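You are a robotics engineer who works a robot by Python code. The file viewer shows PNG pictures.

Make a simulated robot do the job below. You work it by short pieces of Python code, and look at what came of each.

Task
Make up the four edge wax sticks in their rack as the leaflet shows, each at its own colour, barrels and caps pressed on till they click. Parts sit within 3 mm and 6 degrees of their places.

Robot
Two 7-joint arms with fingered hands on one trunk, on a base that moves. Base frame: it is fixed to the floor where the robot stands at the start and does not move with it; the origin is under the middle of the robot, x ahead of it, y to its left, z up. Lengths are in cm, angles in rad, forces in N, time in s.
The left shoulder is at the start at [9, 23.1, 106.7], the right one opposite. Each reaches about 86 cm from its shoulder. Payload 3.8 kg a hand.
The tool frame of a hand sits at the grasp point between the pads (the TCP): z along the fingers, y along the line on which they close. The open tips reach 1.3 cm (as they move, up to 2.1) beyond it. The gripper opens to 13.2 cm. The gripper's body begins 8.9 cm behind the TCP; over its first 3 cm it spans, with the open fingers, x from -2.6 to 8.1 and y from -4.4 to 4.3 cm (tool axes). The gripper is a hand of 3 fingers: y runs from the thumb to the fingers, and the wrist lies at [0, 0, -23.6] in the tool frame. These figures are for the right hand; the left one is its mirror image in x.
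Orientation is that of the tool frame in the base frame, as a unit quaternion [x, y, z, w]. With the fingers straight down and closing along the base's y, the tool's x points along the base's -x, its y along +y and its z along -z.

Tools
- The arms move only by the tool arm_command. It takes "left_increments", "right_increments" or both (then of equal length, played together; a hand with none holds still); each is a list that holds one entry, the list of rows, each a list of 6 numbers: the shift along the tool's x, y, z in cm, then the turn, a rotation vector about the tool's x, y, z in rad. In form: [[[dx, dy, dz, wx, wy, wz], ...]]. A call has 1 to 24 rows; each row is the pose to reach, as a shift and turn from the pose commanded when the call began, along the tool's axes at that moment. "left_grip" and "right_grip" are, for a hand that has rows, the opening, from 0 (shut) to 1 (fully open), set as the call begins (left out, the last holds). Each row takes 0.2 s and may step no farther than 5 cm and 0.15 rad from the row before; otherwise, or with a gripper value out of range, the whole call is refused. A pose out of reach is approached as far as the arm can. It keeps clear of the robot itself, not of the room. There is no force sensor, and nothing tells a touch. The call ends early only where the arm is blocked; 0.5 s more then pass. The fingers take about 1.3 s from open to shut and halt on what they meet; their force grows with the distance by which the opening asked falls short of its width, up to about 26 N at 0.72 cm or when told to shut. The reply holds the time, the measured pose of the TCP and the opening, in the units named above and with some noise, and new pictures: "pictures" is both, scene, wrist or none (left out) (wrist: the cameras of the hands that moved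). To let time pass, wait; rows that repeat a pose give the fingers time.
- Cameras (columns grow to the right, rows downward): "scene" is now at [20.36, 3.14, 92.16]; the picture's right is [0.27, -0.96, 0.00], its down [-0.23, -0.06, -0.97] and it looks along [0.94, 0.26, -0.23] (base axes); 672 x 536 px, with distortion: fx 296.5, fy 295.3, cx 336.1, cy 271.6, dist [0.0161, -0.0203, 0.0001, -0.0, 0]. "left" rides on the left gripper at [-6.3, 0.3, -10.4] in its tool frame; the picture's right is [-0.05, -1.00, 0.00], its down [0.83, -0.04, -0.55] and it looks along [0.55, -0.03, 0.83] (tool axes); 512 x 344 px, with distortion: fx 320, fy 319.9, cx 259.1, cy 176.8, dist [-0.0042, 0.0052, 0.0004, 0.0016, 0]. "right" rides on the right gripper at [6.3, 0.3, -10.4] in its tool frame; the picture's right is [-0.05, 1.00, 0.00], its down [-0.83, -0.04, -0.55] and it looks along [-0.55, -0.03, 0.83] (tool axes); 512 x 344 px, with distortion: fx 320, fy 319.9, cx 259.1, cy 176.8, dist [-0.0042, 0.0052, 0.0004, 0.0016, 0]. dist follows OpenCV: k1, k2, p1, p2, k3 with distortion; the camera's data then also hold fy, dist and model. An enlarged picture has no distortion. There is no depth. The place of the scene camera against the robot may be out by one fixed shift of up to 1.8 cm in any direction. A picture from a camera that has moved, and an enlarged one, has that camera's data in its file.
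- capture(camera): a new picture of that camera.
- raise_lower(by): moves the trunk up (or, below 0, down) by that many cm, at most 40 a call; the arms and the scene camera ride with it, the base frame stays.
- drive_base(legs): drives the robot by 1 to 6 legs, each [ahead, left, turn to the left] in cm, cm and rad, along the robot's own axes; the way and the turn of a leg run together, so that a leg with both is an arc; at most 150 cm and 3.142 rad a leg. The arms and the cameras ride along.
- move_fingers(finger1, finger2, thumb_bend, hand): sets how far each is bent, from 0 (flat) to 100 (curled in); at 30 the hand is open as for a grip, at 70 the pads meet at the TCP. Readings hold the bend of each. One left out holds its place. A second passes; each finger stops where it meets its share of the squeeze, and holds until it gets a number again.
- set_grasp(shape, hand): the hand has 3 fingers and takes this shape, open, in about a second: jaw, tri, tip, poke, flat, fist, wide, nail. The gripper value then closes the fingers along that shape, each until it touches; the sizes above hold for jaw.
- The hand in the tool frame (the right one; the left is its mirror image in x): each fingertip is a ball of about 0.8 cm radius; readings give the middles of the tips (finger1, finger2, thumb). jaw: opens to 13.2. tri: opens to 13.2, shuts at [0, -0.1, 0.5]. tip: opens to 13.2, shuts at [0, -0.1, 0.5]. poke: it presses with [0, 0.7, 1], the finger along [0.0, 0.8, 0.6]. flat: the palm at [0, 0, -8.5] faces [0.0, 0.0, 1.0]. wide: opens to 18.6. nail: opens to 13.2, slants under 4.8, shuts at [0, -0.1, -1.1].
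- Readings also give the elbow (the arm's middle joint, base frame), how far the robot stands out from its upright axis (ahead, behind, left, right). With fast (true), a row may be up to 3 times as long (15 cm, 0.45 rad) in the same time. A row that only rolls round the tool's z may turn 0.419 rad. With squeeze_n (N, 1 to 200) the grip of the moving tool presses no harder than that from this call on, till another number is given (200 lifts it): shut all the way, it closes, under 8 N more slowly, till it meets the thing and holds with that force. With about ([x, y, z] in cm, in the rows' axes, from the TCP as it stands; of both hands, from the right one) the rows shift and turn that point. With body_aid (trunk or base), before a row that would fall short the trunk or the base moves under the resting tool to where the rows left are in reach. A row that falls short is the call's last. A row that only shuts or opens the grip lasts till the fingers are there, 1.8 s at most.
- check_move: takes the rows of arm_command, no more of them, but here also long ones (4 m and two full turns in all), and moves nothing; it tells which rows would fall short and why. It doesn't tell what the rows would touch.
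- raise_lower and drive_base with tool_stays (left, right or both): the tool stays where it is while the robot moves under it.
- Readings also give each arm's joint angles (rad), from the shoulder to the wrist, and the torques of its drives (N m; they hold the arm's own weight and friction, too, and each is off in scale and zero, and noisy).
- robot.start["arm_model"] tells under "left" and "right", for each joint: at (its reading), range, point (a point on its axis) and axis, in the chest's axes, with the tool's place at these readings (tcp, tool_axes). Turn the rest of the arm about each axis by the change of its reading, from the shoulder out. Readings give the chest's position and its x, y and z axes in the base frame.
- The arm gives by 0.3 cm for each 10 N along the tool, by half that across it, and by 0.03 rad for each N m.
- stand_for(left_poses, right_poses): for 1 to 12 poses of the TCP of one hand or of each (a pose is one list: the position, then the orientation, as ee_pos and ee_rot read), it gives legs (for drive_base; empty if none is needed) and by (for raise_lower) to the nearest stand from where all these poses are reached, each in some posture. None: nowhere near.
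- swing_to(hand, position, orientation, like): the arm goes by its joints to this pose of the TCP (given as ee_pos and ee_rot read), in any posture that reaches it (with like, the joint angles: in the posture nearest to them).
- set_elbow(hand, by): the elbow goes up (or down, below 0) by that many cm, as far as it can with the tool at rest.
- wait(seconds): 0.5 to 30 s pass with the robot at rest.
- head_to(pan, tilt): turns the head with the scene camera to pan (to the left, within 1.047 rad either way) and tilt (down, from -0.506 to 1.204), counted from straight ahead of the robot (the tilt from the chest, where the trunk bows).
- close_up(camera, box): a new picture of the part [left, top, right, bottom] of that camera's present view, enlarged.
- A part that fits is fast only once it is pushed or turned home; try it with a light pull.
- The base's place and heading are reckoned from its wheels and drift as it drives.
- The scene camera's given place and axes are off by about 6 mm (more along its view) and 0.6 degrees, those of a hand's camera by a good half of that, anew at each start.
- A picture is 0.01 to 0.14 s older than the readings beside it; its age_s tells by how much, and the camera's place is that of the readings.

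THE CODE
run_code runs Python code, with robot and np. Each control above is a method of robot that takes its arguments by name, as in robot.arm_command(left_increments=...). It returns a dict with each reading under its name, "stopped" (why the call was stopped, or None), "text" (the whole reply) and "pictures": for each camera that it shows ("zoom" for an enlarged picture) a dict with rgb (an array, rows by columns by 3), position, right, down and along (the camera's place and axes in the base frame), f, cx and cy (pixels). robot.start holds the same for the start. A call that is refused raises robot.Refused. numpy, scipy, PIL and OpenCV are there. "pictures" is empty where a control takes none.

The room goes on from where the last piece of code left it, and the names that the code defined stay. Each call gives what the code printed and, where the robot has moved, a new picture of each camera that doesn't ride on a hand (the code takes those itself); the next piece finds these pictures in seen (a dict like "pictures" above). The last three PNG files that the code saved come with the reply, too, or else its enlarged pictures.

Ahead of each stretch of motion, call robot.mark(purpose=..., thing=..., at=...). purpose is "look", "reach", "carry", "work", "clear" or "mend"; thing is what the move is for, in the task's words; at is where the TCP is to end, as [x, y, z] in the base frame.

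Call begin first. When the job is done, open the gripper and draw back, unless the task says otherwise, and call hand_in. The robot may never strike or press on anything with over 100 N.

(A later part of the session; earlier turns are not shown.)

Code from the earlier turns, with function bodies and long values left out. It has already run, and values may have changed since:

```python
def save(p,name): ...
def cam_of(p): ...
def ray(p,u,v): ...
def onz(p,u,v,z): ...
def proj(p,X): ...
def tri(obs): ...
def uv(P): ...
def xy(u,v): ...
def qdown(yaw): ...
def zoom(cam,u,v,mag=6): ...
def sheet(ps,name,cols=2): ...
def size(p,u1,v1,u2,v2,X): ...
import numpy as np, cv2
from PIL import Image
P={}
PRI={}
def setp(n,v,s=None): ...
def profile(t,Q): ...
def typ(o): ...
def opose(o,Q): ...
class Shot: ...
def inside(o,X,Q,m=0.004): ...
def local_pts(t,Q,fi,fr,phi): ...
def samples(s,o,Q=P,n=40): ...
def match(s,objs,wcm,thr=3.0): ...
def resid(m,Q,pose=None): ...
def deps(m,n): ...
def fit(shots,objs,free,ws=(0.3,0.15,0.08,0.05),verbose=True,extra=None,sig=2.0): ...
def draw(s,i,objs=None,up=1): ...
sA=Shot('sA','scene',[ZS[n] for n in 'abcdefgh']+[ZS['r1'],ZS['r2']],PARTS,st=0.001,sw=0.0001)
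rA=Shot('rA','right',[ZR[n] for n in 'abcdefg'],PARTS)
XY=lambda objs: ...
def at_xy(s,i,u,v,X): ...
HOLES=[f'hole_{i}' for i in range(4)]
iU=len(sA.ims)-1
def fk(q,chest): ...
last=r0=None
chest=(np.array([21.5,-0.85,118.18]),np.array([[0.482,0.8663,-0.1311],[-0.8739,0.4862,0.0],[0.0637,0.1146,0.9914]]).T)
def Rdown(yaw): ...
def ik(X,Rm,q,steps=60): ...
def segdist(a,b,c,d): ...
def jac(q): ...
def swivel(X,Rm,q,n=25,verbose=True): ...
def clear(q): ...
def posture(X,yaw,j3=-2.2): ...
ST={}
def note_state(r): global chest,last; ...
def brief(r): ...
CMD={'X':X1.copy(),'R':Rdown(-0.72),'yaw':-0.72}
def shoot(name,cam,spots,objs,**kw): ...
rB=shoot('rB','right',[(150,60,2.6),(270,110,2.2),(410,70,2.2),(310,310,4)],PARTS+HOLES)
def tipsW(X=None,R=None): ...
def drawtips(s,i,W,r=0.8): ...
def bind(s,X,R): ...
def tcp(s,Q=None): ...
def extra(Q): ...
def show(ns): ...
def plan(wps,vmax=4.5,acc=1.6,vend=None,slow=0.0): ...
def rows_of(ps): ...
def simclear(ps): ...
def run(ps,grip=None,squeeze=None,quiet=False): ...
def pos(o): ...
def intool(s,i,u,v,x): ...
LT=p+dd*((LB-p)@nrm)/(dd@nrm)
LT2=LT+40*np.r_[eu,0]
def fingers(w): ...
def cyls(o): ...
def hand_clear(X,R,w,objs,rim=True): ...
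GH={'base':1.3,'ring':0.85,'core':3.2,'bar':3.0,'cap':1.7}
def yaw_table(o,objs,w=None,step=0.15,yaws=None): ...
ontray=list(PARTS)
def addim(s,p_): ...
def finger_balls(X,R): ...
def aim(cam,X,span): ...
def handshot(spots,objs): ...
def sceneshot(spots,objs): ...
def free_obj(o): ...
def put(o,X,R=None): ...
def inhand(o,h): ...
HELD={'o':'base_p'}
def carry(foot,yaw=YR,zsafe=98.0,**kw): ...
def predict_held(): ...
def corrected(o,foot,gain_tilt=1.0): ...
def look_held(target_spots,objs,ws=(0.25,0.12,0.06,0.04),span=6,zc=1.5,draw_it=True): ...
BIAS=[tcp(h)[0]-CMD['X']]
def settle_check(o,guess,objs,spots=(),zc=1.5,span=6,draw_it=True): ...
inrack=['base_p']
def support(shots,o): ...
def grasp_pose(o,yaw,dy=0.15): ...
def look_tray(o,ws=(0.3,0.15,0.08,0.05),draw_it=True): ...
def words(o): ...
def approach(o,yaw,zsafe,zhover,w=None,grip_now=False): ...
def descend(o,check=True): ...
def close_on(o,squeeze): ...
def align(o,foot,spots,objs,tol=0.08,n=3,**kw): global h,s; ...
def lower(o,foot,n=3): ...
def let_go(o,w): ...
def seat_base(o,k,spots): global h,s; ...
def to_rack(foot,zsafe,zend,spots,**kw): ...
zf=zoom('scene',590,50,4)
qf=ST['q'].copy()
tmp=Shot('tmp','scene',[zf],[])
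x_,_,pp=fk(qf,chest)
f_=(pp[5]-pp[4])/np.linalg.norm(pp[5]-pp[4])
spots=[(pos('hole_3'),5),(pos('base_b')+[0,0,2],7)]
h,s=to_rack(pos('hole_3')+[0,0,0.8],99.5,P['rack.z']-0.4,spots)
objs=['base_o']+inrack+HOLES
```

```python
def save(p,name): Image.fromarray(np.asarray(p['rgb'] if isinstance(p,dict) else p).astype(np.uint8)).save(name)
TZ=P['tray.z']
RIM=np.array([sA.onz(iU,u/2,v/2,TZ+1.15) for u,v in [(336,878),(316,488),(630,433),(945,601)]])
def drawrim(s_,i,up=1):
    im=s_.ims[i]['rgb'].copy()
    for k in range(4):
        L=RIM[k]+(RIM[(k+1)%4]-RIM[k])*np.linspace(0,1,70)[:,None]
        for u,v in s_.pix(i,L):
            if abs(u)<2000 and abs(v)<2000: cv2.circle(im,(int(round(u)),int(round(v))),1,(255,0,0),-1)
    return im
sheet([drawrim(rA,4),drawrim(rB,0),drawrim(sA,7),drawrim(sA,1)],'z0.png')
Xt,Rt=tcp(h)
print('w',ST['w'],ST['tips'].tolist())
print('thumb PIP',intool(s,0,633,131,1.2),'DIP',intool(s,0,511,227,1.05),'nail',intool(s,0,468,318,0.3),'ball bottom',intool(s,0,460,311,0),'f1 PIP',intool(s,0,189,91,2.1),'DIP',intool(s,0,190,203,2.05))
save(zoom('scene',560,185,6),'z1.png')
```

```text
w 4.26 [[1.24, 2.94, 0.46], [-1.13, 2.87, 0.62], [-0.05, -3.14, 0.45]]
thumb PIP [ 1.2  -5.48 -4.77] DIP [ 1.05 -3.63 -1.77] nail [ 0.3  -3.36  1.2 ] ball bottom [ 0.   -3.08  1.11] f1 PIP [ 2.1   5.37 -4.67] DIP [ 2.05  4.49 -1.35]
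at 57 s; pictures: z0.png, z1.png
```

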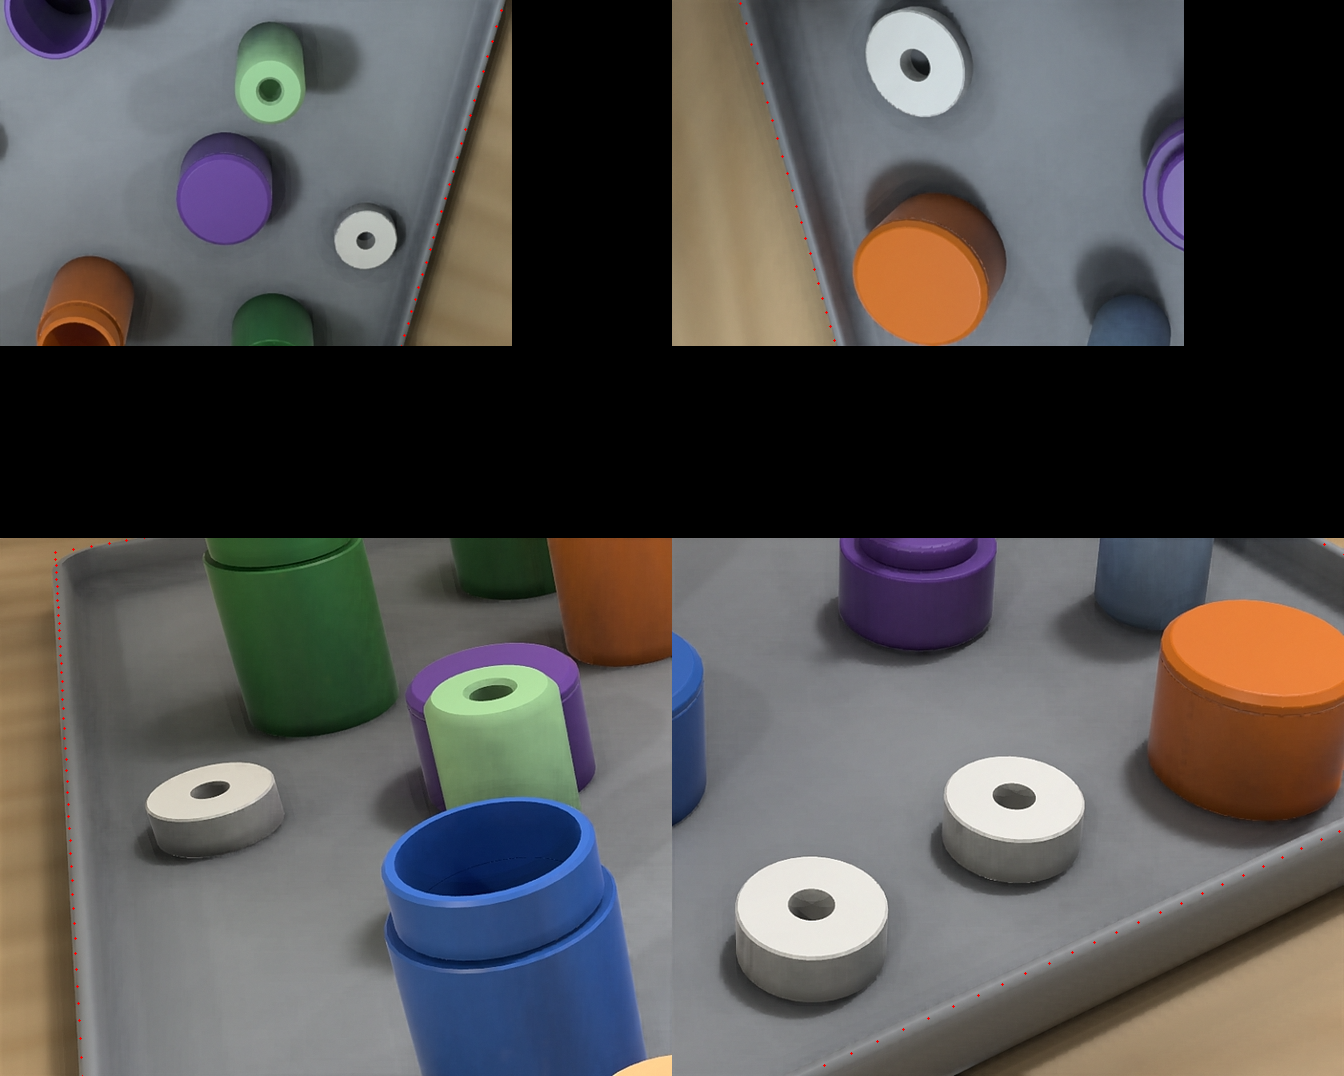

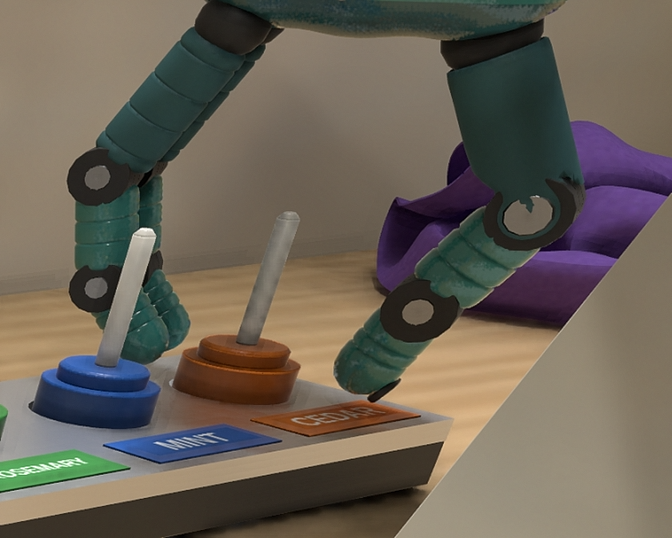

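```python
def fingers(w):
    yf=w/2+0.77; yt=w/2+0.9; S=[]
    def seg(a,b,ra,rb,n=6):
        for t in np.linspace(0,1,n): S.append(np.r_[np.array(a)*(1-t)+np.array(b)*t,ra*(1-t)+rb*t])
    def knuckle(c,r,hw):
        for a in np.arange(12)*np.pi/6:
            for x in (-hw+0.1,0,hw-0.1): S.append(np.r_[np.array(c)+[x,(r-0.1)*np.cos(a),(r-0.1)*np.sin(a)],0.1])
    for x in (1.2,-1.2):
        tip=[x,yf,0.5]; dip=[x,yf+1.55+0.12*(2.9-yf),-1.35+0.1*(2.9-yf)]; pip=[x,5.35-0.3*(2.9-yf),-4.7]
        seg(tip,dip,0.8,0.8); seg(dip,pip,0.82,0.85); seg(pip,[x,3.2,-8.9],0.95,1.0); knuckle(dip,0.85,0.88); knuckle(pip,0.95,0.98)
        S.append([x,yf+0.55,0.95,0.35])
    tip=[0,-yt,0.42]; dip=[0,-yt-0.62-0.1*(3.1-yt),-1.75]; pip=[0,-5.5+0.5*(3.1-yt),-4.8]
    seg(tip,dip,0.87,0.9); seg(dip,pip,0.95,1.0); seg(pip,[0,-3,-9],1.2,1.3); knuckle(dip,1.0,1.08); knuckle(pip,1.2,1.25)
    S.append([0,-yt-0.65,0.85,0.4])
    return np.array(S)
GH['ring']=0.8
def tab(o,objs,w,lo_=-2.4,hi_=3.3,step=0.1,thr=0.0):
    T=yaw_table(o,objs,w=w,yaws=np.arange(lo_,hi_,step)); print(o,' '.join(f'{y}:{c:.2f}{n[:3]+n[-1]}' for y,c,n in T if c>thr))
tab('ring_D',ontray,3.2,thr=0.8)
tab('ring_A',ontray,3.0,thr=-0.2)
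tab('ring_B',ontray,3.0,thr=0.1); tab('ring_C',ontray,3.0,thr=0.1)
tab('ring_B',[o for o in ontray if o!='ring_C'],3.0,thr=0.2); tab('ring_C',[o for o in ontray if o!='ring_B'],3.0,thr=0.2)
```

```text
ring_D -2.4:2.02baro -2.3:2.55baro -2.2:3.04baro -2.1:2.62barp -2.0:2.15barp -1.9:1.62barp -1.8:1.05barp 0.7:0.89baro 0.8:1.42baro 0.9:1.92baro 1.0:1.90barp 1.1:1.43barp 1.2:0.92barp
ring_A 2.4:-0.07barg 2.5:0.20rimm 2.6:0.43rimm 2.7:0.23rimm 2.8:-0.02rimm
ring_B -1.5:0.17capo -1.4:0.14rimm -0.1:0.20rimm 0.0:0.35rinC 0.1:0.11capo
ring_C -2.2:0.18rinB 0.2:0.15capb 0.3:0.44rimm 0.4:0.47rinB 0.5:0.26rinB
ring_B -0.1:0.20rimm 0.0:0.38rimm
ring_C -2.4:0.44rimm -2.3:0.60coro -2.2:0.59coro -2.1:0.63coro -2.0:0.63coro -1.9:0.59rimm -1.8:0.35rimm 0.3:0.44rimm 0.4:0.68rimm 0.5:0.63coro 0.6:0.52coro 0.7:0.53coro 0.8:0.59rimm 0.9:0.35rimm
at 57 s; pictures: none, as the robot has not moved
```

```python
def descend(o,w=None,check=True,zb=0.0):
    X,R=grasp_pose(o,ST['yaw'],dy=0.2); b=BIAS[0]*[0.7,0.7,0.5]
    run(plan([(X-b+[0,0,zb],R)],acc=1.0,vmax=2.5,vend=0.6,slow=0.3),grip=None if w is None else w/13.2)
    if check: return look_tray(o)
def robust_obj(o,shots,objs,extra_free,X0,R0_,ws=(0.25,0.12,0.06,0.04)):
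    "fit a loose part's pose from a few starts and keep the best supported"
    fo=free_obj(o); best=None; keep={n:P[n] for n in extra_free}
    PRI[o+'.ax']=(0,0.1); PRI[o+'.ay']=(0,0.1)
    for d in ([0,0,0],[0,0.15,0],[0,-0.15,0],[0.15,0,0],[-0.15,0,0],[0,0,0.2]):
        P.update(keep); put(o,X0+CMD['R']@np.array(d)*1.0,R0_)
        fit(shots,[o],fo[:3],ws=ws[:2],verbose=False)
        sd_,M_=fit(shots,objs,fo+extra_free,ws=ws[1:],verbose=False)
        sup=support(shots,o)
        if best is None or sup[0]>best[0][0]: best=(sup,{n:P[n] for n in fo+extra_free},sd_)
        if sup[0]>0.85: break
    P.update(best[1]); return best[0],best[2]
def close_on(o,squeeze):
    run([(CMD['X'],CMD['R'])],grip=0,squeeze=squeeze)
    objs=list(ontray); c=pos(o).copy(); near=sorted([k for k in objs if k!=o],key=lambda k:np.linalg.norm(pos(k)-c)); hh=P[typ(o)+'.H']/2
    h=handshot([(c+[0,0,hh+0.3],4+hh*1.5)]+[(pos(k)+[0,0,1],8) for k in near[:2]],objs); s=sceneshot([(c+[0,0,hh+1],9)],objs)
    fit([h],[k for k in objs if k!=o],h.names()[:3],ws=(0.25,0.12),verbose=False) if len(h.ims)>1 and any(match(h,near[:3],0.25)) else None
    sup,sd_=robust_obj(o,[h,s],objs,h.names()+s.names(),c+[0,0,0.04],None)
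    HELD['o']=o; HELD['t'],HELD['R']=inhand(o,h); ontray.remove(o)
    print('held',o,'shift',(pos(o)-c).round(2),'tilt',round(P[o+'.ax'],3),round(P[o+'.ay'],3),'in hand',HELD['t'].round(2),'support',sup)
    if sup[0]<0.75: HELD['R']=CMD['R'].T.copy()
    sheet([draw(h,0),draw(s,0)],'z1.png'); return h,s
def look_held(target_spots,objs,ws=(0.25,0.12,0.06,0.04),span=6,zc=1.5,draw_it=True):
    o=HELD['o']; put(o,CMD['X']+BIAS[0]+CMD['R']@HELD['t'],CMD['R']@HELD['R'])
    h=handshot([(pos(o)+[0,0,zc],span)]+target_spots,objs); s=sceneshot([(pos(o)+[0,0,zc-0.5],9),(pos('hole_2')+[0,0,1],10)],objs)
    st=[k for k in objs if k!=o]
    fit([h],st,h.names()[:3],ws=ws[:3],verbose=False)
    Xt,Rt=tcp(h)
    sup,sd_=robust_obj(o,[h,s],objs,h.names()+s.names(),Xt+Rt@HELD['t'],Rt@HELD['R'],ws)
    HELD['t'],HELD['R']=inhand(o,h); BIAS[0]=tcp(h)[0]-CMD['X']; HELD['sup']=sup
    print(o,pos(o).round(2),'tilt',round(P[o+'.ax'],3),round(P[o+'.ay'],3),'sd',[round(float(sd_[n]),3) for n in free_obj(o)],'in hand',HELD['t'].round(2),'bias',BIAS[0].round(2),'support',sup)
    if draw_it: sheet([draw(h,0),draw(s,0)]+([draw(h,1)] if len(h.ims)>1 else []),'z0.png')
    return h,s
h,s=approach('ring_D',0.9,98.3,95.5)
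h,s=descend('ring_D',w=3.2,zb=0.1)
save(zoom('scene',312,245,6),'z2.png')
```

```text
16 rows t 60.7 stopped None X [71.37 28.91 95.35] err [-0.06 -0.05 -0.15] [ 0.004 -0.     0.   ] w 4.19 
  q [ 1.822  1.22  -1.833  1.656  1.862 -1.203 -0.71 ] elbow [73.81, 0.72, 128.99] clear 14.2 chest [ 21.36  -0.9  118.28] 
  tips [[1.24, 2.94, 0.46], [-1.13, 2.87, 0.62], [-0.06, -2.9, 0.38]] tau [12.13  3.13  5.52 -0.56 -0.12  0.27  0.04]
ring_D moved [-0.02  0.01] support (0.98, 99) bias [-0.09  0.03 -0.18] in tool [-0.03  0.08  6.78]
5 rows t 62.1 stopped None X [71.66 28.99 89.92] err [ 0.15  0.08 -0.08] [ 0.001 -0.002  0.   ] w 3.32 
  q [ 1.73   1.166 -1.868  1.625  1.813 -1.098 -0.702] elbow [74.21, 2.06, 126.22] clear 11.9 chest [ 21.34  -0.94 118.33] 
  tips [[1.24, 2.41, 0.46], [-1.12, 2.36, 0.51], [0.0, -2.52, 0.38]] tau [12.15  2.97  5.37 -0.39 -0.09  0.26  0.03]
ring_D moved [-0. -0.] support (0.94, 134) bias [ 0.02  0.06 -0.15] in tool [0.09 0.24 1.31]
at 62 s; pictures: scene, z0.png, z2.png
```

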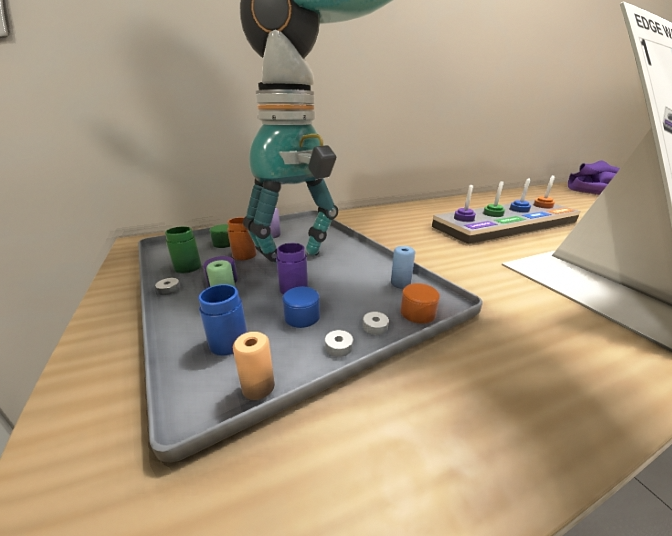

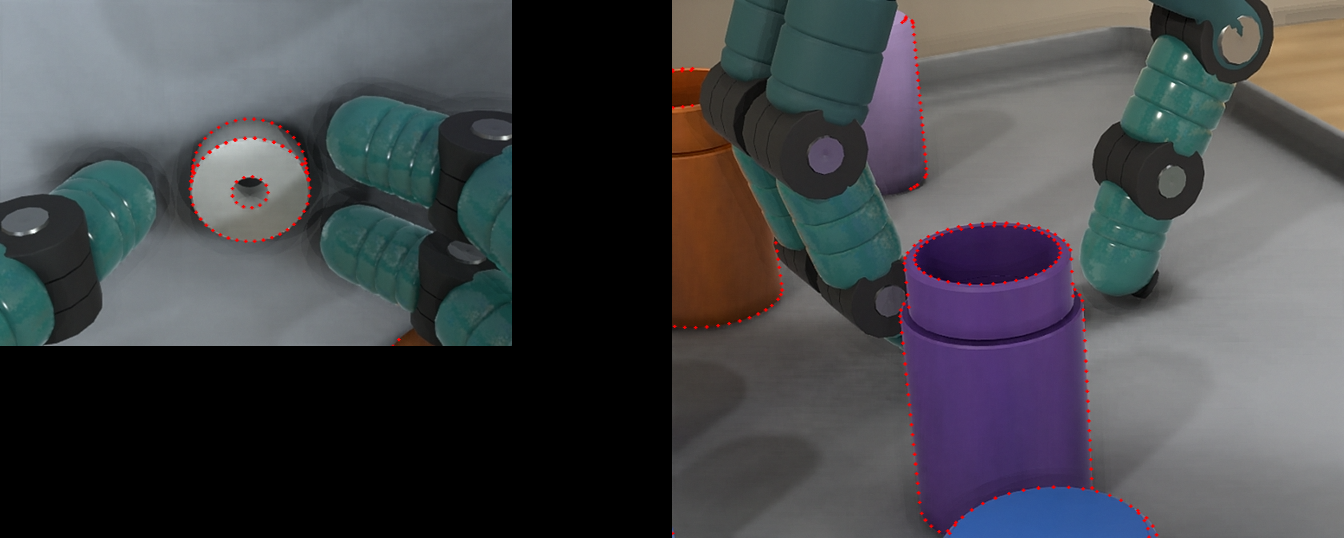

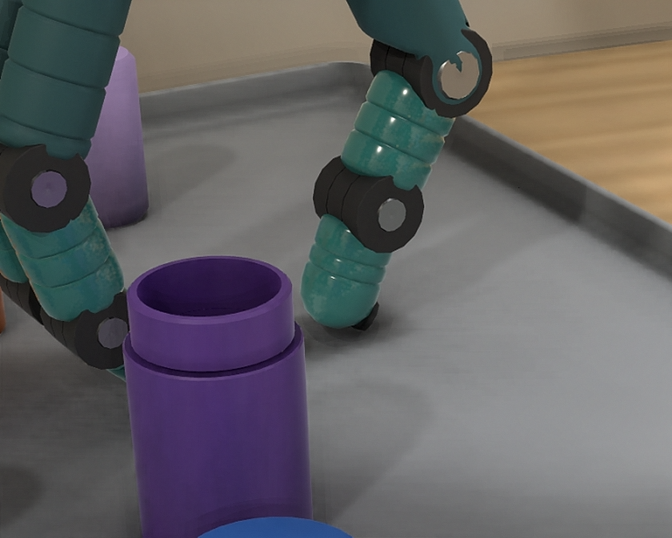

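```python
def close_on(o,squeeze,dz=0.0):
    X=CMD['X']+[0,0,dz]
    run([(X,CMD['R'])]*(5 if dz else 1),grip=0,squeeze=squeeze)
    objs=list(ontray); c=pos(o).copy(); near=sorted([k for k in objs if k!=o],key=lambda k:np.linalg.norm(pos(k)-c)); hh=P[typ(o)+'.H']/2
    h=handshot([(c+[0,0,hh+0.3],4+hh*1.5)]+[(pos(k)+[0,0,1],8) for k in near[:2]],objs); s=sceneshot([(c+[0,0,hh+1],9)],objs)
    oth=[k for k in objs if k!=o]
    if any(match(h,oth,0.25)): fit([h],oth,h.names()[:3],ws=(0.25,0.12),verbose=False)
    sup,sd_=robust_obj(o,[h,s],objs,h.names()+s.names(),c+[0,0,0.04],None)
    HELD['o']=o; HELD['t'],HELD['R']=inhand(o,h); ontray.remove(o)
    print('held',o,'shift',(pos(o)-c).round(2),'tilt',round(P[o+'.ax'],3),round(P[o+'.ay'],3),'in hand',HELD['t'].round(2),'support',sup)
    if sup[0]<0.75: HELD['R']=CMD['R'].T.copy()
    sheet([draw(h,0),draw(s,0)],'z1.png'); return h,s
h,s=close_on('ring_D',8,dz=-0.08)
save(aim('right',pos('ring_D')+[0,0,0.6],3.5),'z2.png')
```

```text
5 rows t 63.9 stopped None X [71.64 28.98 89.94] err [0.13 0.07 0.02] [ 0.001 -0.002  0.   ] w 1.59 
  q [ 1.73   1.166 -1.868  1.625  1.813 -1.098 -0.702] elbow [74.21, 2.06, 126.22] clear 11.9 chest [ 21.33  -0.94 118.33] 
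  tips [[1.28, 1.67, 0.47], [-1.2, 1.49, 0.5], [-0.06, -1.52, 0.43]] tau [12.46  3.41  5.08 -0.66  0.09  0.11  0.  ]
held ring_D shift [-0.19 -0.01  0.15] tilt -0.005 0.01 in hand [0.17 0.37 1.19] support (0.89, 70)
at 64 s; pictures: scene, z1.png, z2.png
```

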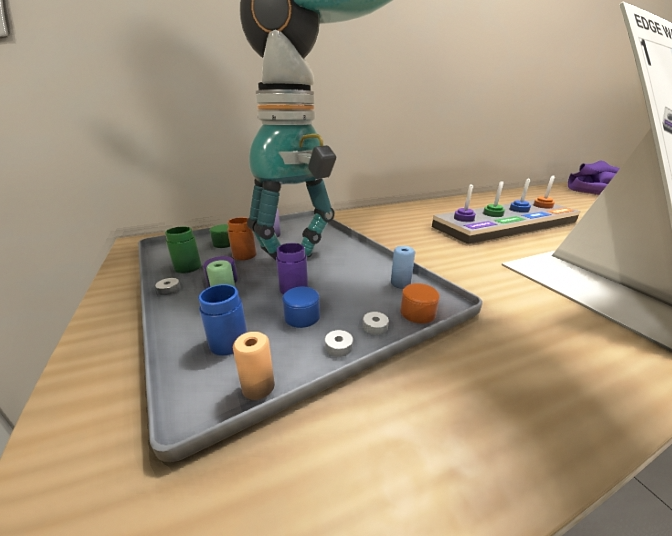

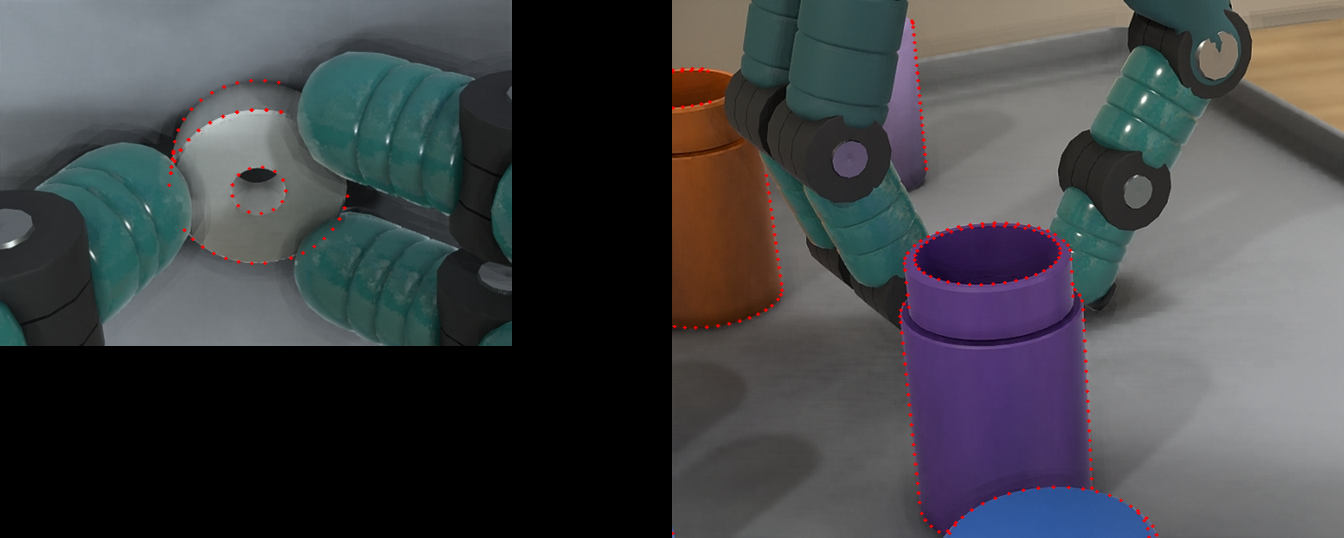

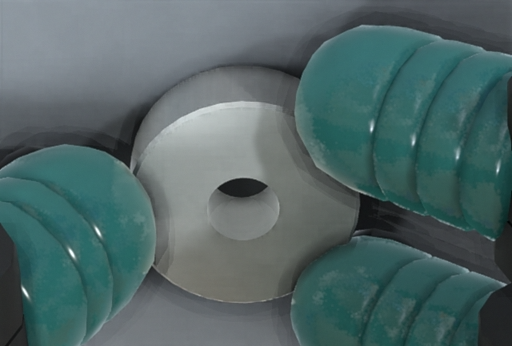

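```python
def axis_pt(b,z):
    "point on the axis of part b, z above its foot"
    c,R=opose(b,P); return c+R@[0,0,z]
HELD['R']=CMD['R'].T.copy()
b='base_o'; HP=P['base.Hp']
spots=[(axis_pt(b,2.5),6),(axis_pt('base_b',2),8)]
h,s=to_rack(axis_pt(b,HP+0.8),99.0,pos(b)[2]+2.5,spots,span=4,zc=0.5)
print('offset',(axis_pt(b,HP)-pos('ring_D')).round(3))
```

```text
sim (np.float64(11.0), array([ 1.67,  1.8 , -2.07,  0.96,  2.15, -1.31, -0.66]), np.float64(0.0))
16 rows t 67.5 stopped None X [102.11  -8.76  97.82] err [ 0.22  0.06 -0.1 ] [ 0.004 -0.001  0.005] w 0.01 
  q [ 1.595  1.78  -2.021  0.949  2.159 -1.307 -0.668] elbow [74.3, -17.99, 127.43] clear 10.5 chest [ 21.41  -1.15 118.25] 
  tips [[1.24, 0.45, 0.42], [-1.16, 0.42, 0.45], [0.03, -0.25, 0.3]] tau [ 5.8   3.28  3.7  -1.85 -0.11  0.25  0.04]
ring_D [101.96  -8.65  96.58] tilt -0.002 -0.047 sd [0.042, 0.041, 0.04, 0.041, 0.042] in hand [-0.01  0.1   1.12] bias [ 0.01  0.08 -0.22] support (0.41, 104)
offset [-0.045  0.243 -0.652]
at 68 s; pictures: scene, z0.png
```

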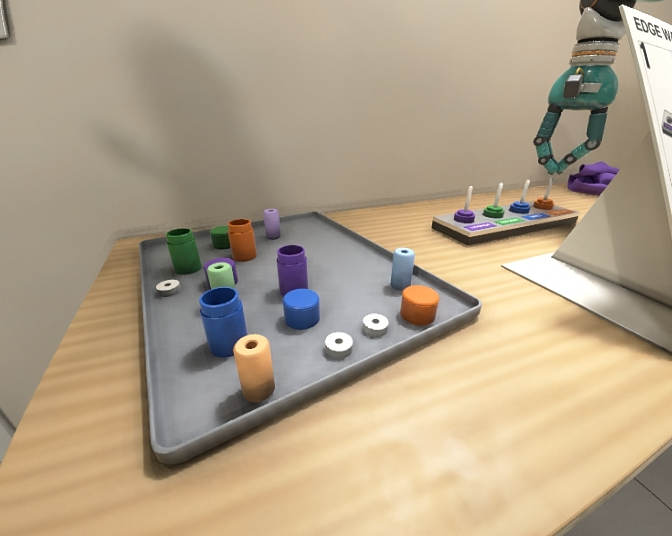

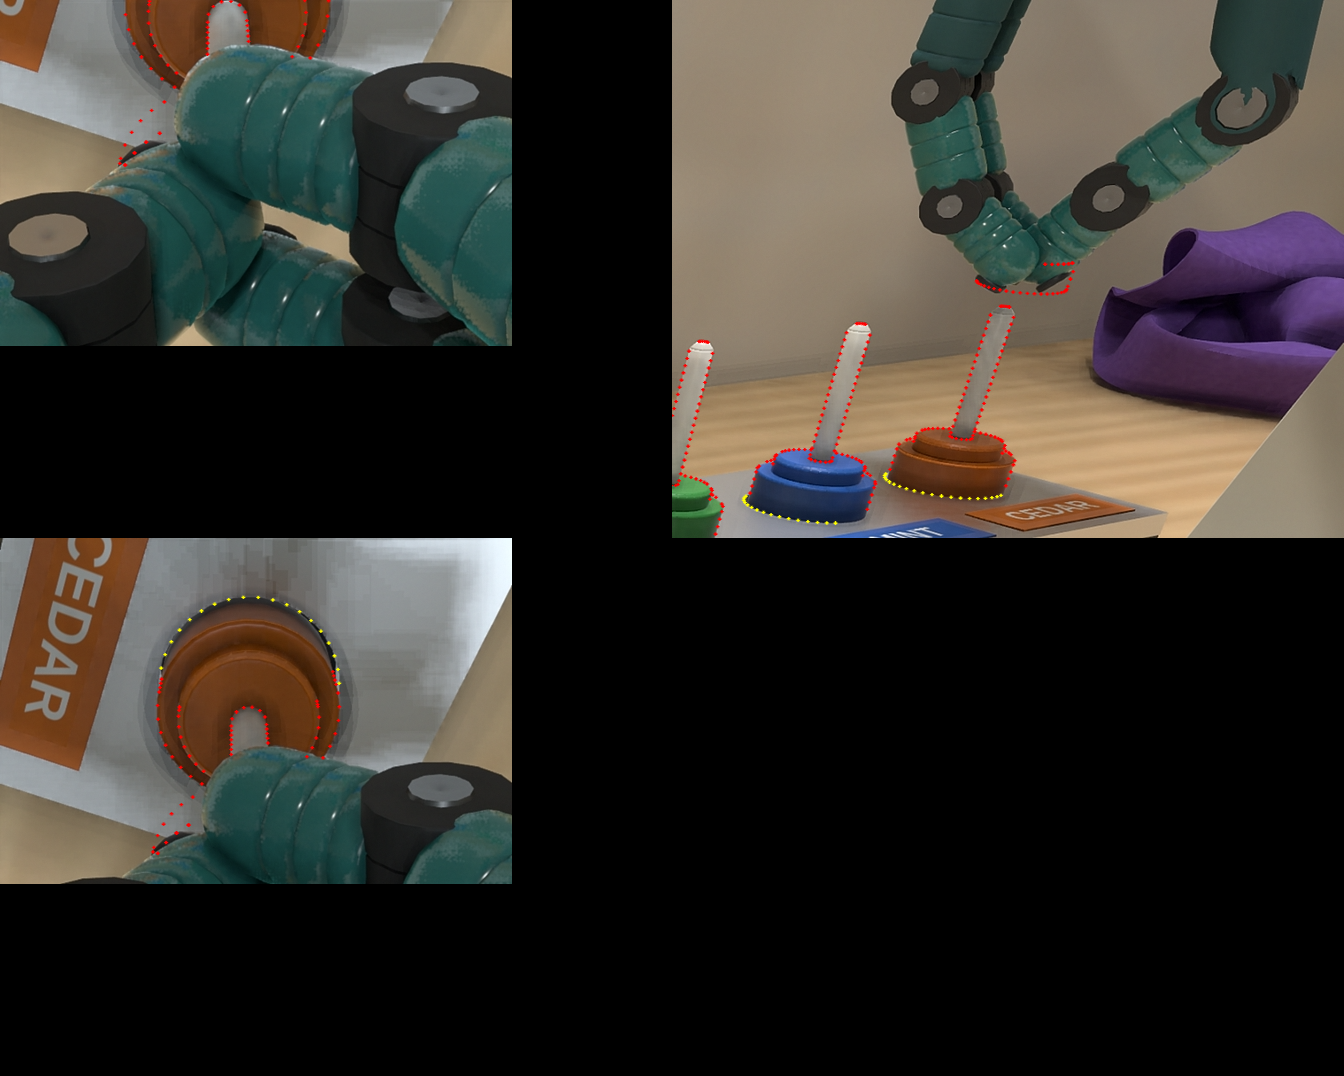

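```python
save(zoom('scene',295,250,5),'z0.png'); save(zoom('scene',440,240,2.5),'z1.png')
sheet([robot.capture(camera='right')['pictures']['right'],robot.capture(camera='left')['pictures']['left']],'z2.png')
```

```text
at 72 s; pictures: z0.png, z1.png, z2.png
```

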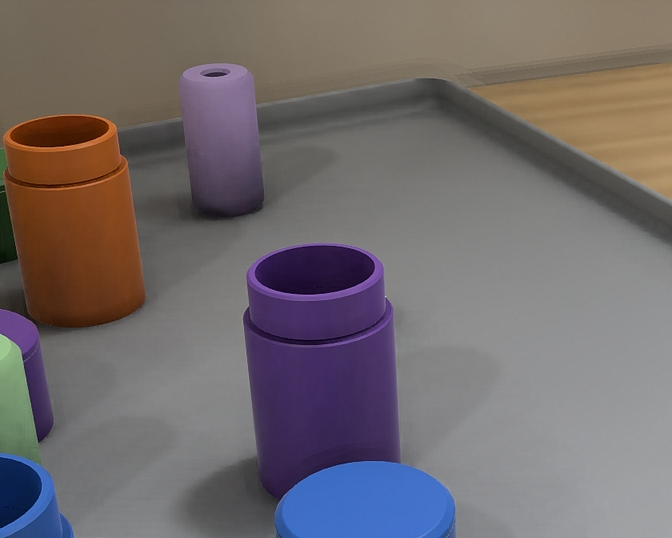

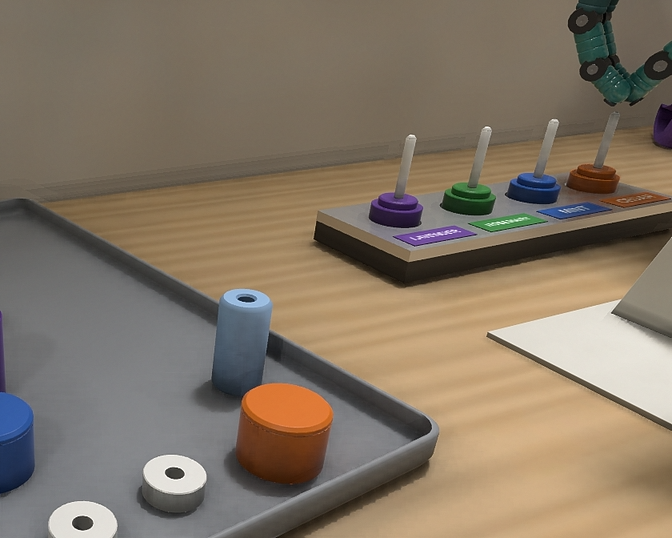

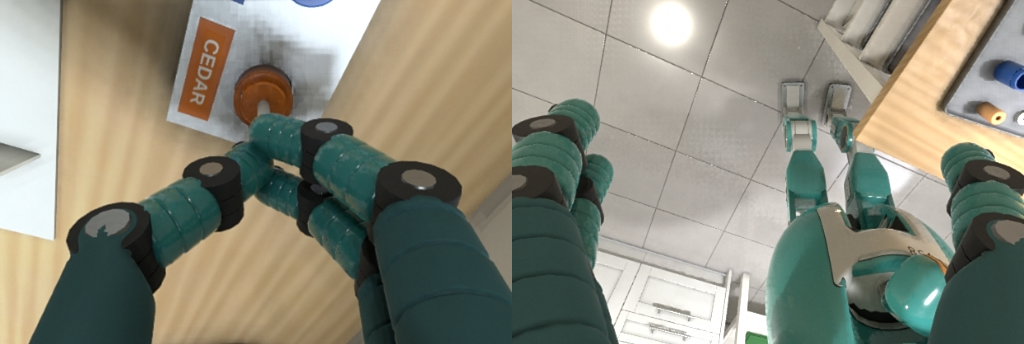

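```python
o='ring_D'
for k in ('z','ax','ay'): P.pop(f'{o}.{k}',None); PRI.pop(f'{o}.{k}',None)
P[o+'.x'],P[o+'.y']=71.3,29.05; ontray.append(o); HELD.clear()
X,R=grasp_pose(o,0.9); robot.mark(purpose='mend',thing='white ring',at=[float(v) for v in X])
r=robot.set_grasp(shape='nail',hand='right'); note_state(r); brief(r)
ps=plan([(np.r_[CMD['X'][:2],100.0],CMD['R'],1.5),(np.r_[X[:2],98.5],R,3.0),(np.r_[X[:2],95.5],R)])
print(simclear(ps[::3]+ps[-1:]))
run(ps,grip=3.4/13.2,squeeze=5); ST['yaw']=0.9; print(last['text'])
save(robot.capture(camera='right')['pictures']['right'],'z0.png'); save(zoom('scene',290,195,4.5),'z1.png')
```

```text
t 72.7 stopped None X [102.07  -8.76  97.85] err [ 0.18  0.06 -0.07] [ 0.004 -0.001  0.005] w 13.17 
  q [ 1.597  1.782 -2.019  0.953  2.155 -1.307 -0.667] elbow [74.29, -18.02, 127.45] clear 10.5 chest [ 21.4   -1.17 118.25] 
  tips [[1.21, 6.87, 0.7], [-1.2, 6.9, 0.65], [0.06, -7.05, 0.67]] tau [ 5.62  3.    3.8  -2.28  0.03  0.19  0.01]
(np.float64(11.4), array([ 1.81,  1.22, -1.8 ,  1.65,  1.85, -1.22, -0.71]), np.float64(0.0))
15 rows t 76.2 stopped None X [71.35 29.06 95.45] err [-0.07  0.1  -0.05] [ 0.001 -0.002 -0.   ] w 3.45 
  q [ 1.836  1.222 -1.84   1.658  1.868 -1.208 -0.709] elbow [73.88, 0.71, 128.89] clear 14.5 chest [ 21.47  -0.71 118.19] 
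  tips [[1.23, 2.51, -1.03], [-1.16, 2.55, -1.12], [-0.04, -2.58, -1.26]] tau [11.95  2.66  5.53 -0.68 -0.11  0.25  0.03]
t: 76.2
left_ee_pos: [26.51, 51.07, 128.31]
left_ee_rot: [-0.507, 0.862, -0.002, 0.0]
left_grip_width: 13.18
left_shape: jaw
left_bend: [30.0, 30.0, 30.0]
left_fingertips: [[-1.21, 7.44, 0.48], [1.27, 7.34, 0.51], [-0.09, -7.49, 0.45]]
left_joint angles: [2.178, 1.042, -1.335, 1.244, -1.11, 2.007, -0.784]
left_joint torques: [13.21, 2.09, 4.76, -2.18, 0.04, 0.08, 0.02]
left_elbow: [2.02, 41.32, 138.2]
right_ee_pos: [71.35, 29.06, 95.45]
right_ee_rot: [-0.435, 0.901, 0.0, 0.001]
right_grip_width: 3.45
right_shape: nail
right_bend: [64.0, 64.0, 48.0]
right_fingertips: [[1.23, 2.51, -1.03], [-1.16, 2.55, -1.12], [-0.04, -2.58, -1.26]]
right_joint angles: [1.836, 1.222, -1.84, 1.658, 1.868, -1.208, -0.709]
right_joint torques: [11.95, 2.66, 5.53, -0.68, -0.11, 0.25, 0.03]
right_elbow: [73.88, 0.71, 128.89]
right joints allow a turn about the tool's z of: [3.84, -2.269]
trunk travel left (down, up): [-48.0, 0.2]
robot x, y, heading: [22.26, 0.09, 1.061]
stands out: [55.0, 28.0, 44.5, 52.9]
chest position: [21.47, -0.71, 118.19]
chest axes: [[0.4818, 0.866, -0.1335], [-0.8739, 0.4862, 0.0], [0.0649, 0.1167, 0.991]]
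head pan, tilt: [-0.799, 0.501]
at 76 s; pictures: scene, z0.png, z1.png
```

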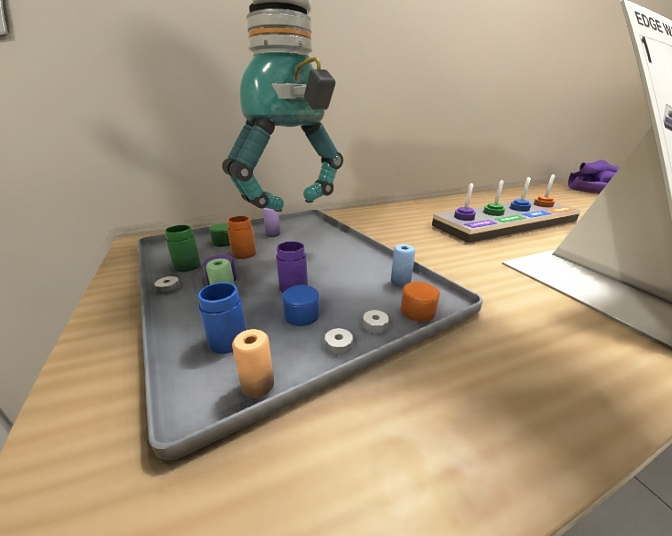

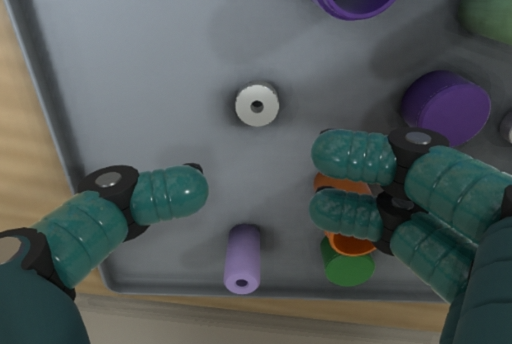

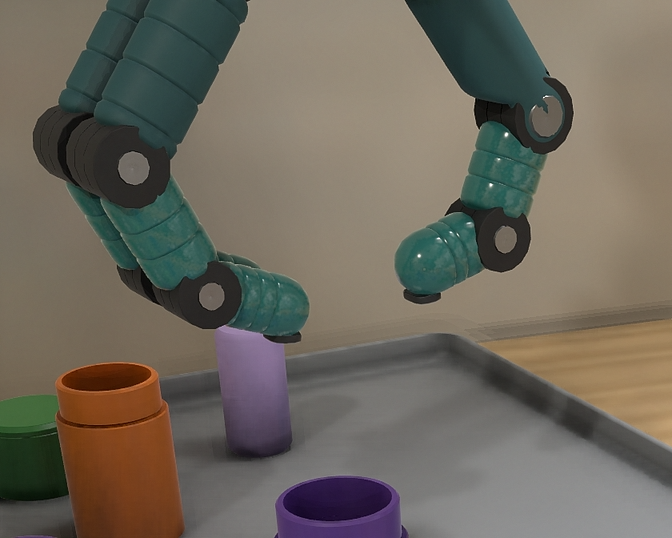

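```python
_fb=finger_balls
finger_balls=lambda X,R:[(X+R@t,0.9) for t in ST['tips']]
h,s=look_tray('ring_D'); print(pos('ring_D'))
za=zoom('scene',272,200,6); zb=zoom('scene',318,192,6); addim(s,za); addim(s,zb)
zc_=zoom('right',185,190,5); zd=zoom('right',345,175,3); addim(h,zc_); addim(h,zd)
Xt,Rt=tcp(h); W=ST['tips']@Rt.T+Xt
def crop2(im,u,v,r=110): return cv2.resize(im[max(0,v-r):v+r,max(0,u-r-40):u+r+40],None,fx=3,fy=3,interpolation=cv2.INTER_CUBIC)
n_=len(s.ims)
sheet([drawtips(s,n_-2,W),drawtips(s,n_-1,W),drawtips(h,len(h.ims)-2,W),drawtips(h,len(h.ims)-1,W)],'z1.png')
sheet([crop2(za['rgb'],336,269),crop2(zb['rgb'],336,269)],'z2.png')
```

```text
ring_D moved [ 0.08 -0.11] support (0.98, 99) bias [-0.1   0.03 -0.03] in tool [-0.   -0.08  6.92]
[71.37539046 28.93808537 88.54591347]
at 76 s; pictures: z0.png, z1.png, z2.png
```

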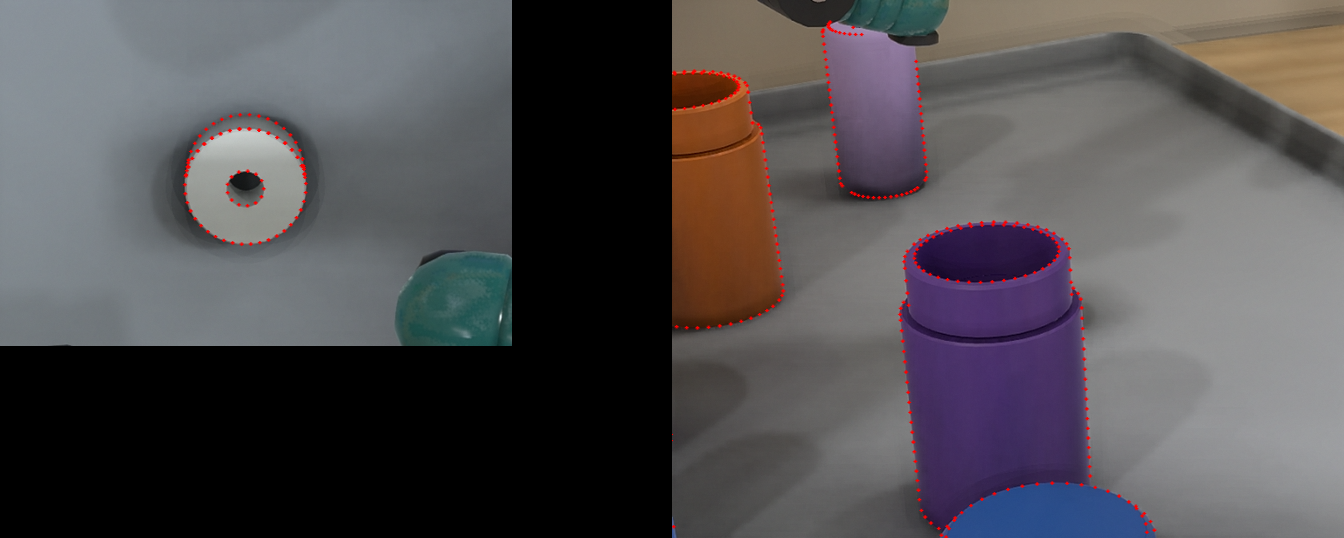

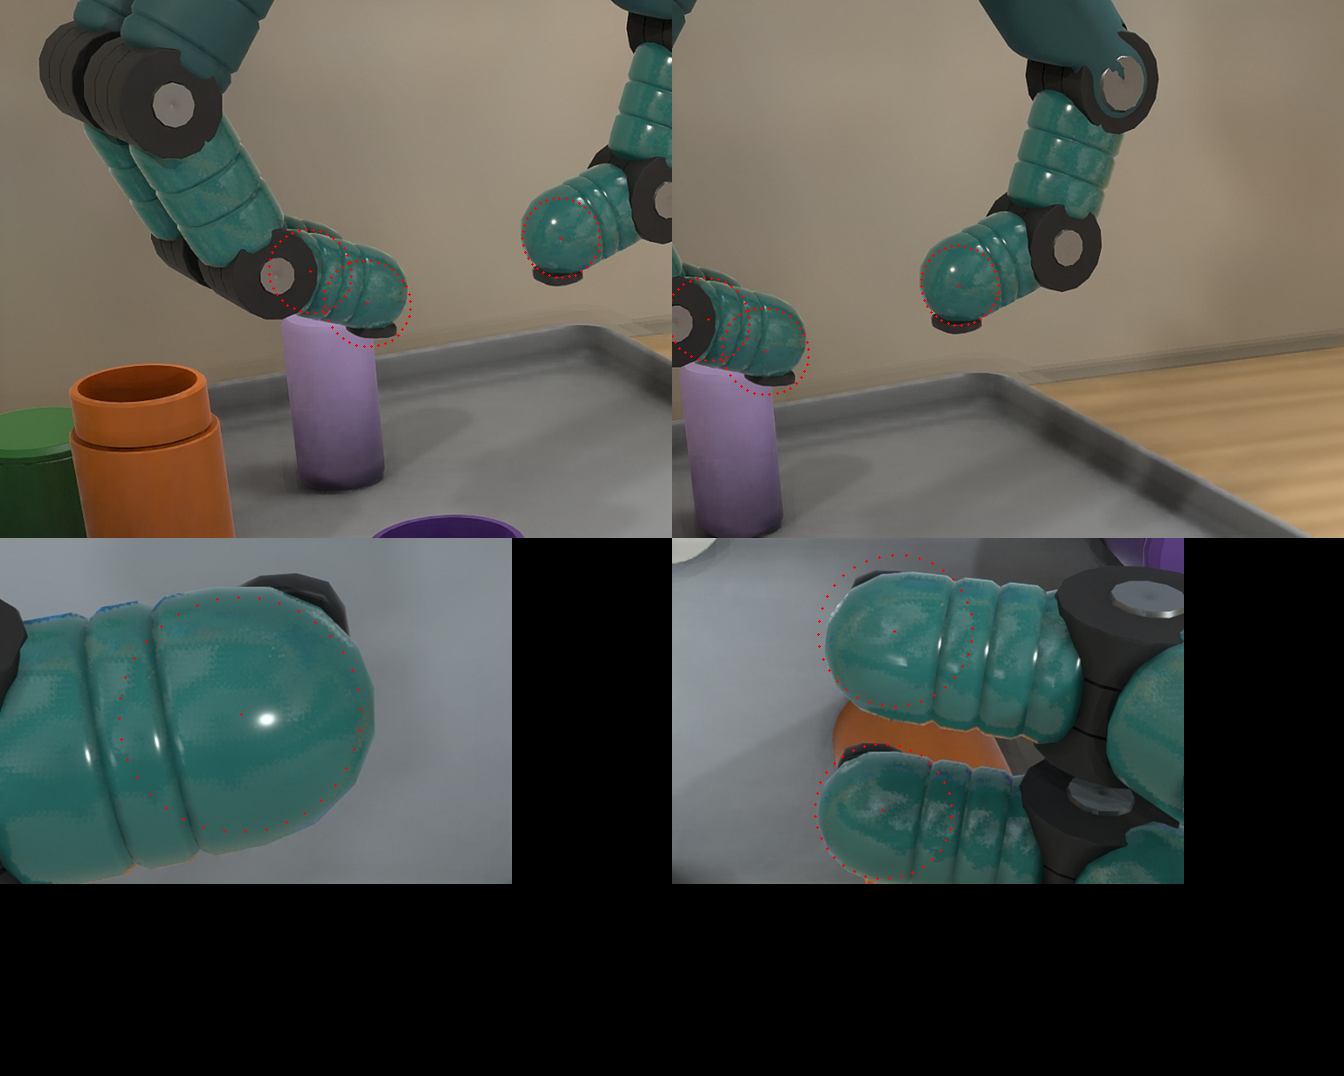

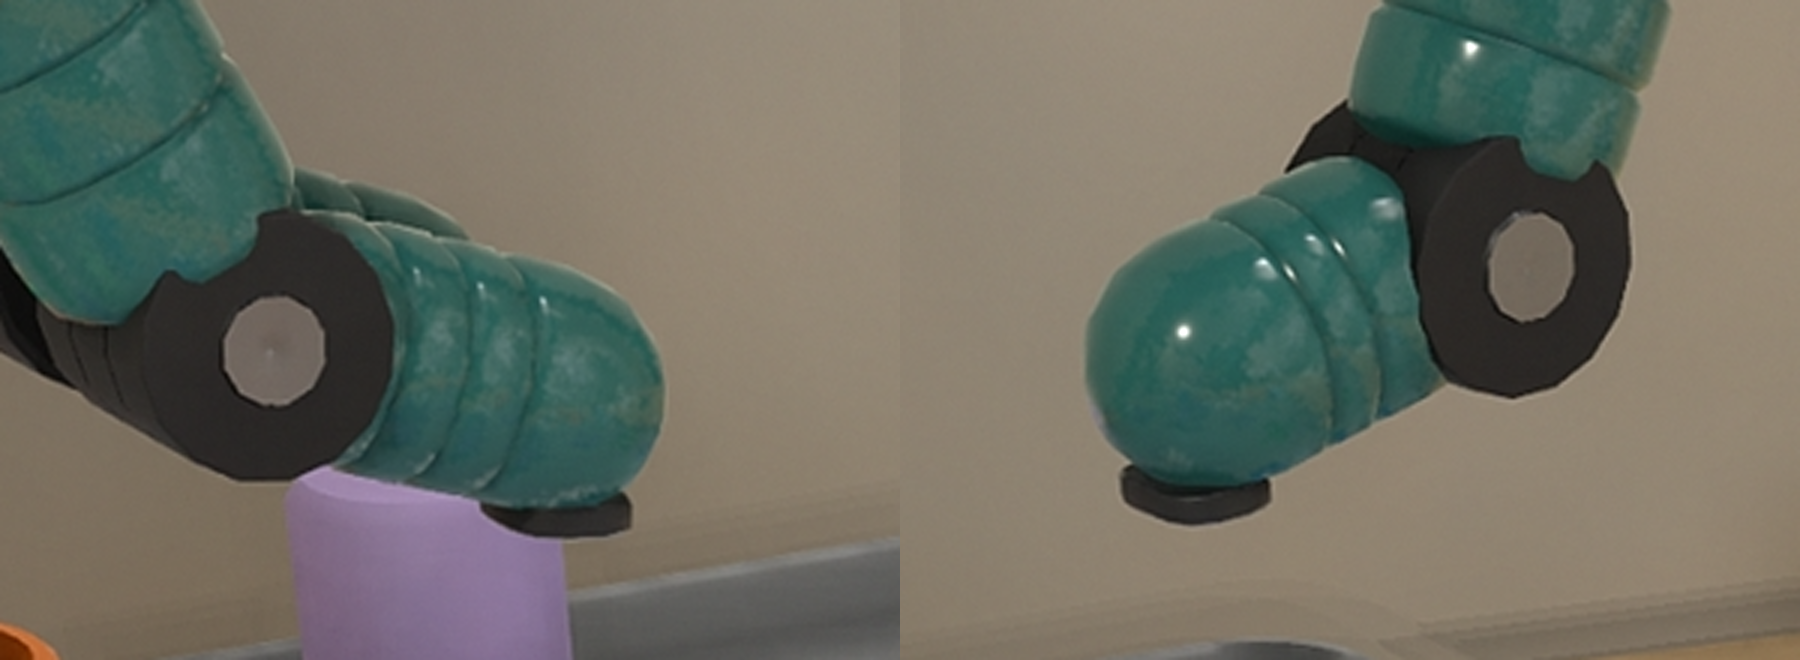

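```python
print('f1 PIP',intool(s,n_-2,174,105,2.15),'DIP',intool(s,n_-2,277,275,2.05),'tip',intool(s,n_-2,370,296,1.2),'nail front',intool(s,n_-2,396,333,1.55),'nail low',intool(s,n_-2,378,338,1.5))
print('thumb PIP',intool(s,n_-1,449,82,1.2),'DIP',intool(s,n_-1,397,247,1.05),'tip',intool(s,n_-1,290,283,0),'nail front',intool(s,n_-1,285,333,0.35))
fingers_jaw=fingers
def fingers_nail(w):
    yf=w/2+0.8; yt=w/2+0.87; S=[]
    def seg(a,b,ra,rb,n=6):
        for t in np.linspace(0,1,n): S.append(np.r_[np.array(a)*(1-t)+np.array(b)*t,ra*(1-t)+rb*t])
    def knuckle(c,r,hw):
        for a in np.arange(12)*np.pi/6:
            for x in (-hw+0.1,0,hw-0.1): S.append(np.r_[np.array(c)+[x,(r-0.1)*np.cos(a),(r-0.1)*np.sin(a)],0.1])
    for x in (1.2,-1.2):
        tip=[x,yf,-1.12]; dip=[x,yf+2.25,-1.85]; pip=[x,yf+3.7,-5.0]
        seg(tip,dip,0.75,0.8); seg(dip,pip,0.82,0.85); seg(pip,[x,3.2,-8.9],0.95,1.0); knuckle(dip,0.85,0.88); knuckle(pip,0.95,0.98)
    tip=[0,-yt,-1.25]; dip=[0,-yt-2.0,-2.2]; pip=[0,-yt-3.2,-5.4]
    seg(tip,dip,0.87,0.9); seg(dip,pip,0.95,1.0); seg(pip,[0,-3,-9],1.2,1.3); knuckle(dip,1.0,1.08); knuckle(pip,1.2,1.25)
    return np.array(S)
fingers=fingers_nail; GH['ring']=-0.25-0.45
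tab('ring_D',ontray,3.4,thr=0.3)
for o_ in ('ring_A','ring_B','ring_C'): tab(o_,ontray,2.8,thr=-0.45)
```

```text
f1 PIP [ 2.15  6.03 -5.14] DIP [ 2.05  4.57 -2.09] tip [ 1.2   2.43 -1.16] nail front [ 1.55  2.13 -0.48] nail low [ 1.5   2.49 -0.43]
thumb PIP [ 1.2  -5.8  -5.15] DIP [ 1.05 -4.59 -1.99] tip [ 0.   -2.61 -1.32] nail front [ 0.35 -2.23 -0.42]
ring_D -2.4:1.97capp -2.3:1.90capp -2.2:1.95capp -2.1:2.09capp -2.0:2.07barp -1.9:1.54barp -1.8:0.96barp -1.7:0.35barp -0.7:0.75barp -0.6:0.75baro 0.7:0.86baro 0.8:1.44baro 0.9:1.86capp 1.0:1.72capp 1.1:1.36barp 1.2:0.83barp 2.6:0.73barp 2.7:0.67baro
ring_A 2.4:-0.10barg 2.5:0.24rimm 2.6:-0.08rimm 2.7:-0.10corg 2.8:-0.30corg
ring_B -1.7:-0.41capo -1.6:-0.12rimm -1.5:-0.25rimm -1.4:-0.39rimm -0.2:-0.45rimm -0.1:-0.35rimm 0.0:-0.22rimm 0.1:-0.11capb 0.2:-0.29capb
ring_C -2.4:-0.42rinB -2.3:-0.32rinB -2.2:-0.31coro -2.1:-0.32rinB -2.0:-0.43rinB -1.6:-0.43rimm 0.1:-0.39rimm 0.2:-0.20rimm 0.3:-0.10rimm 0.4:-0.10rimm 0.5:-0.21coro 0.9:-0.37rinB
at 76 s; pictures: none, as the robot has not moved
```

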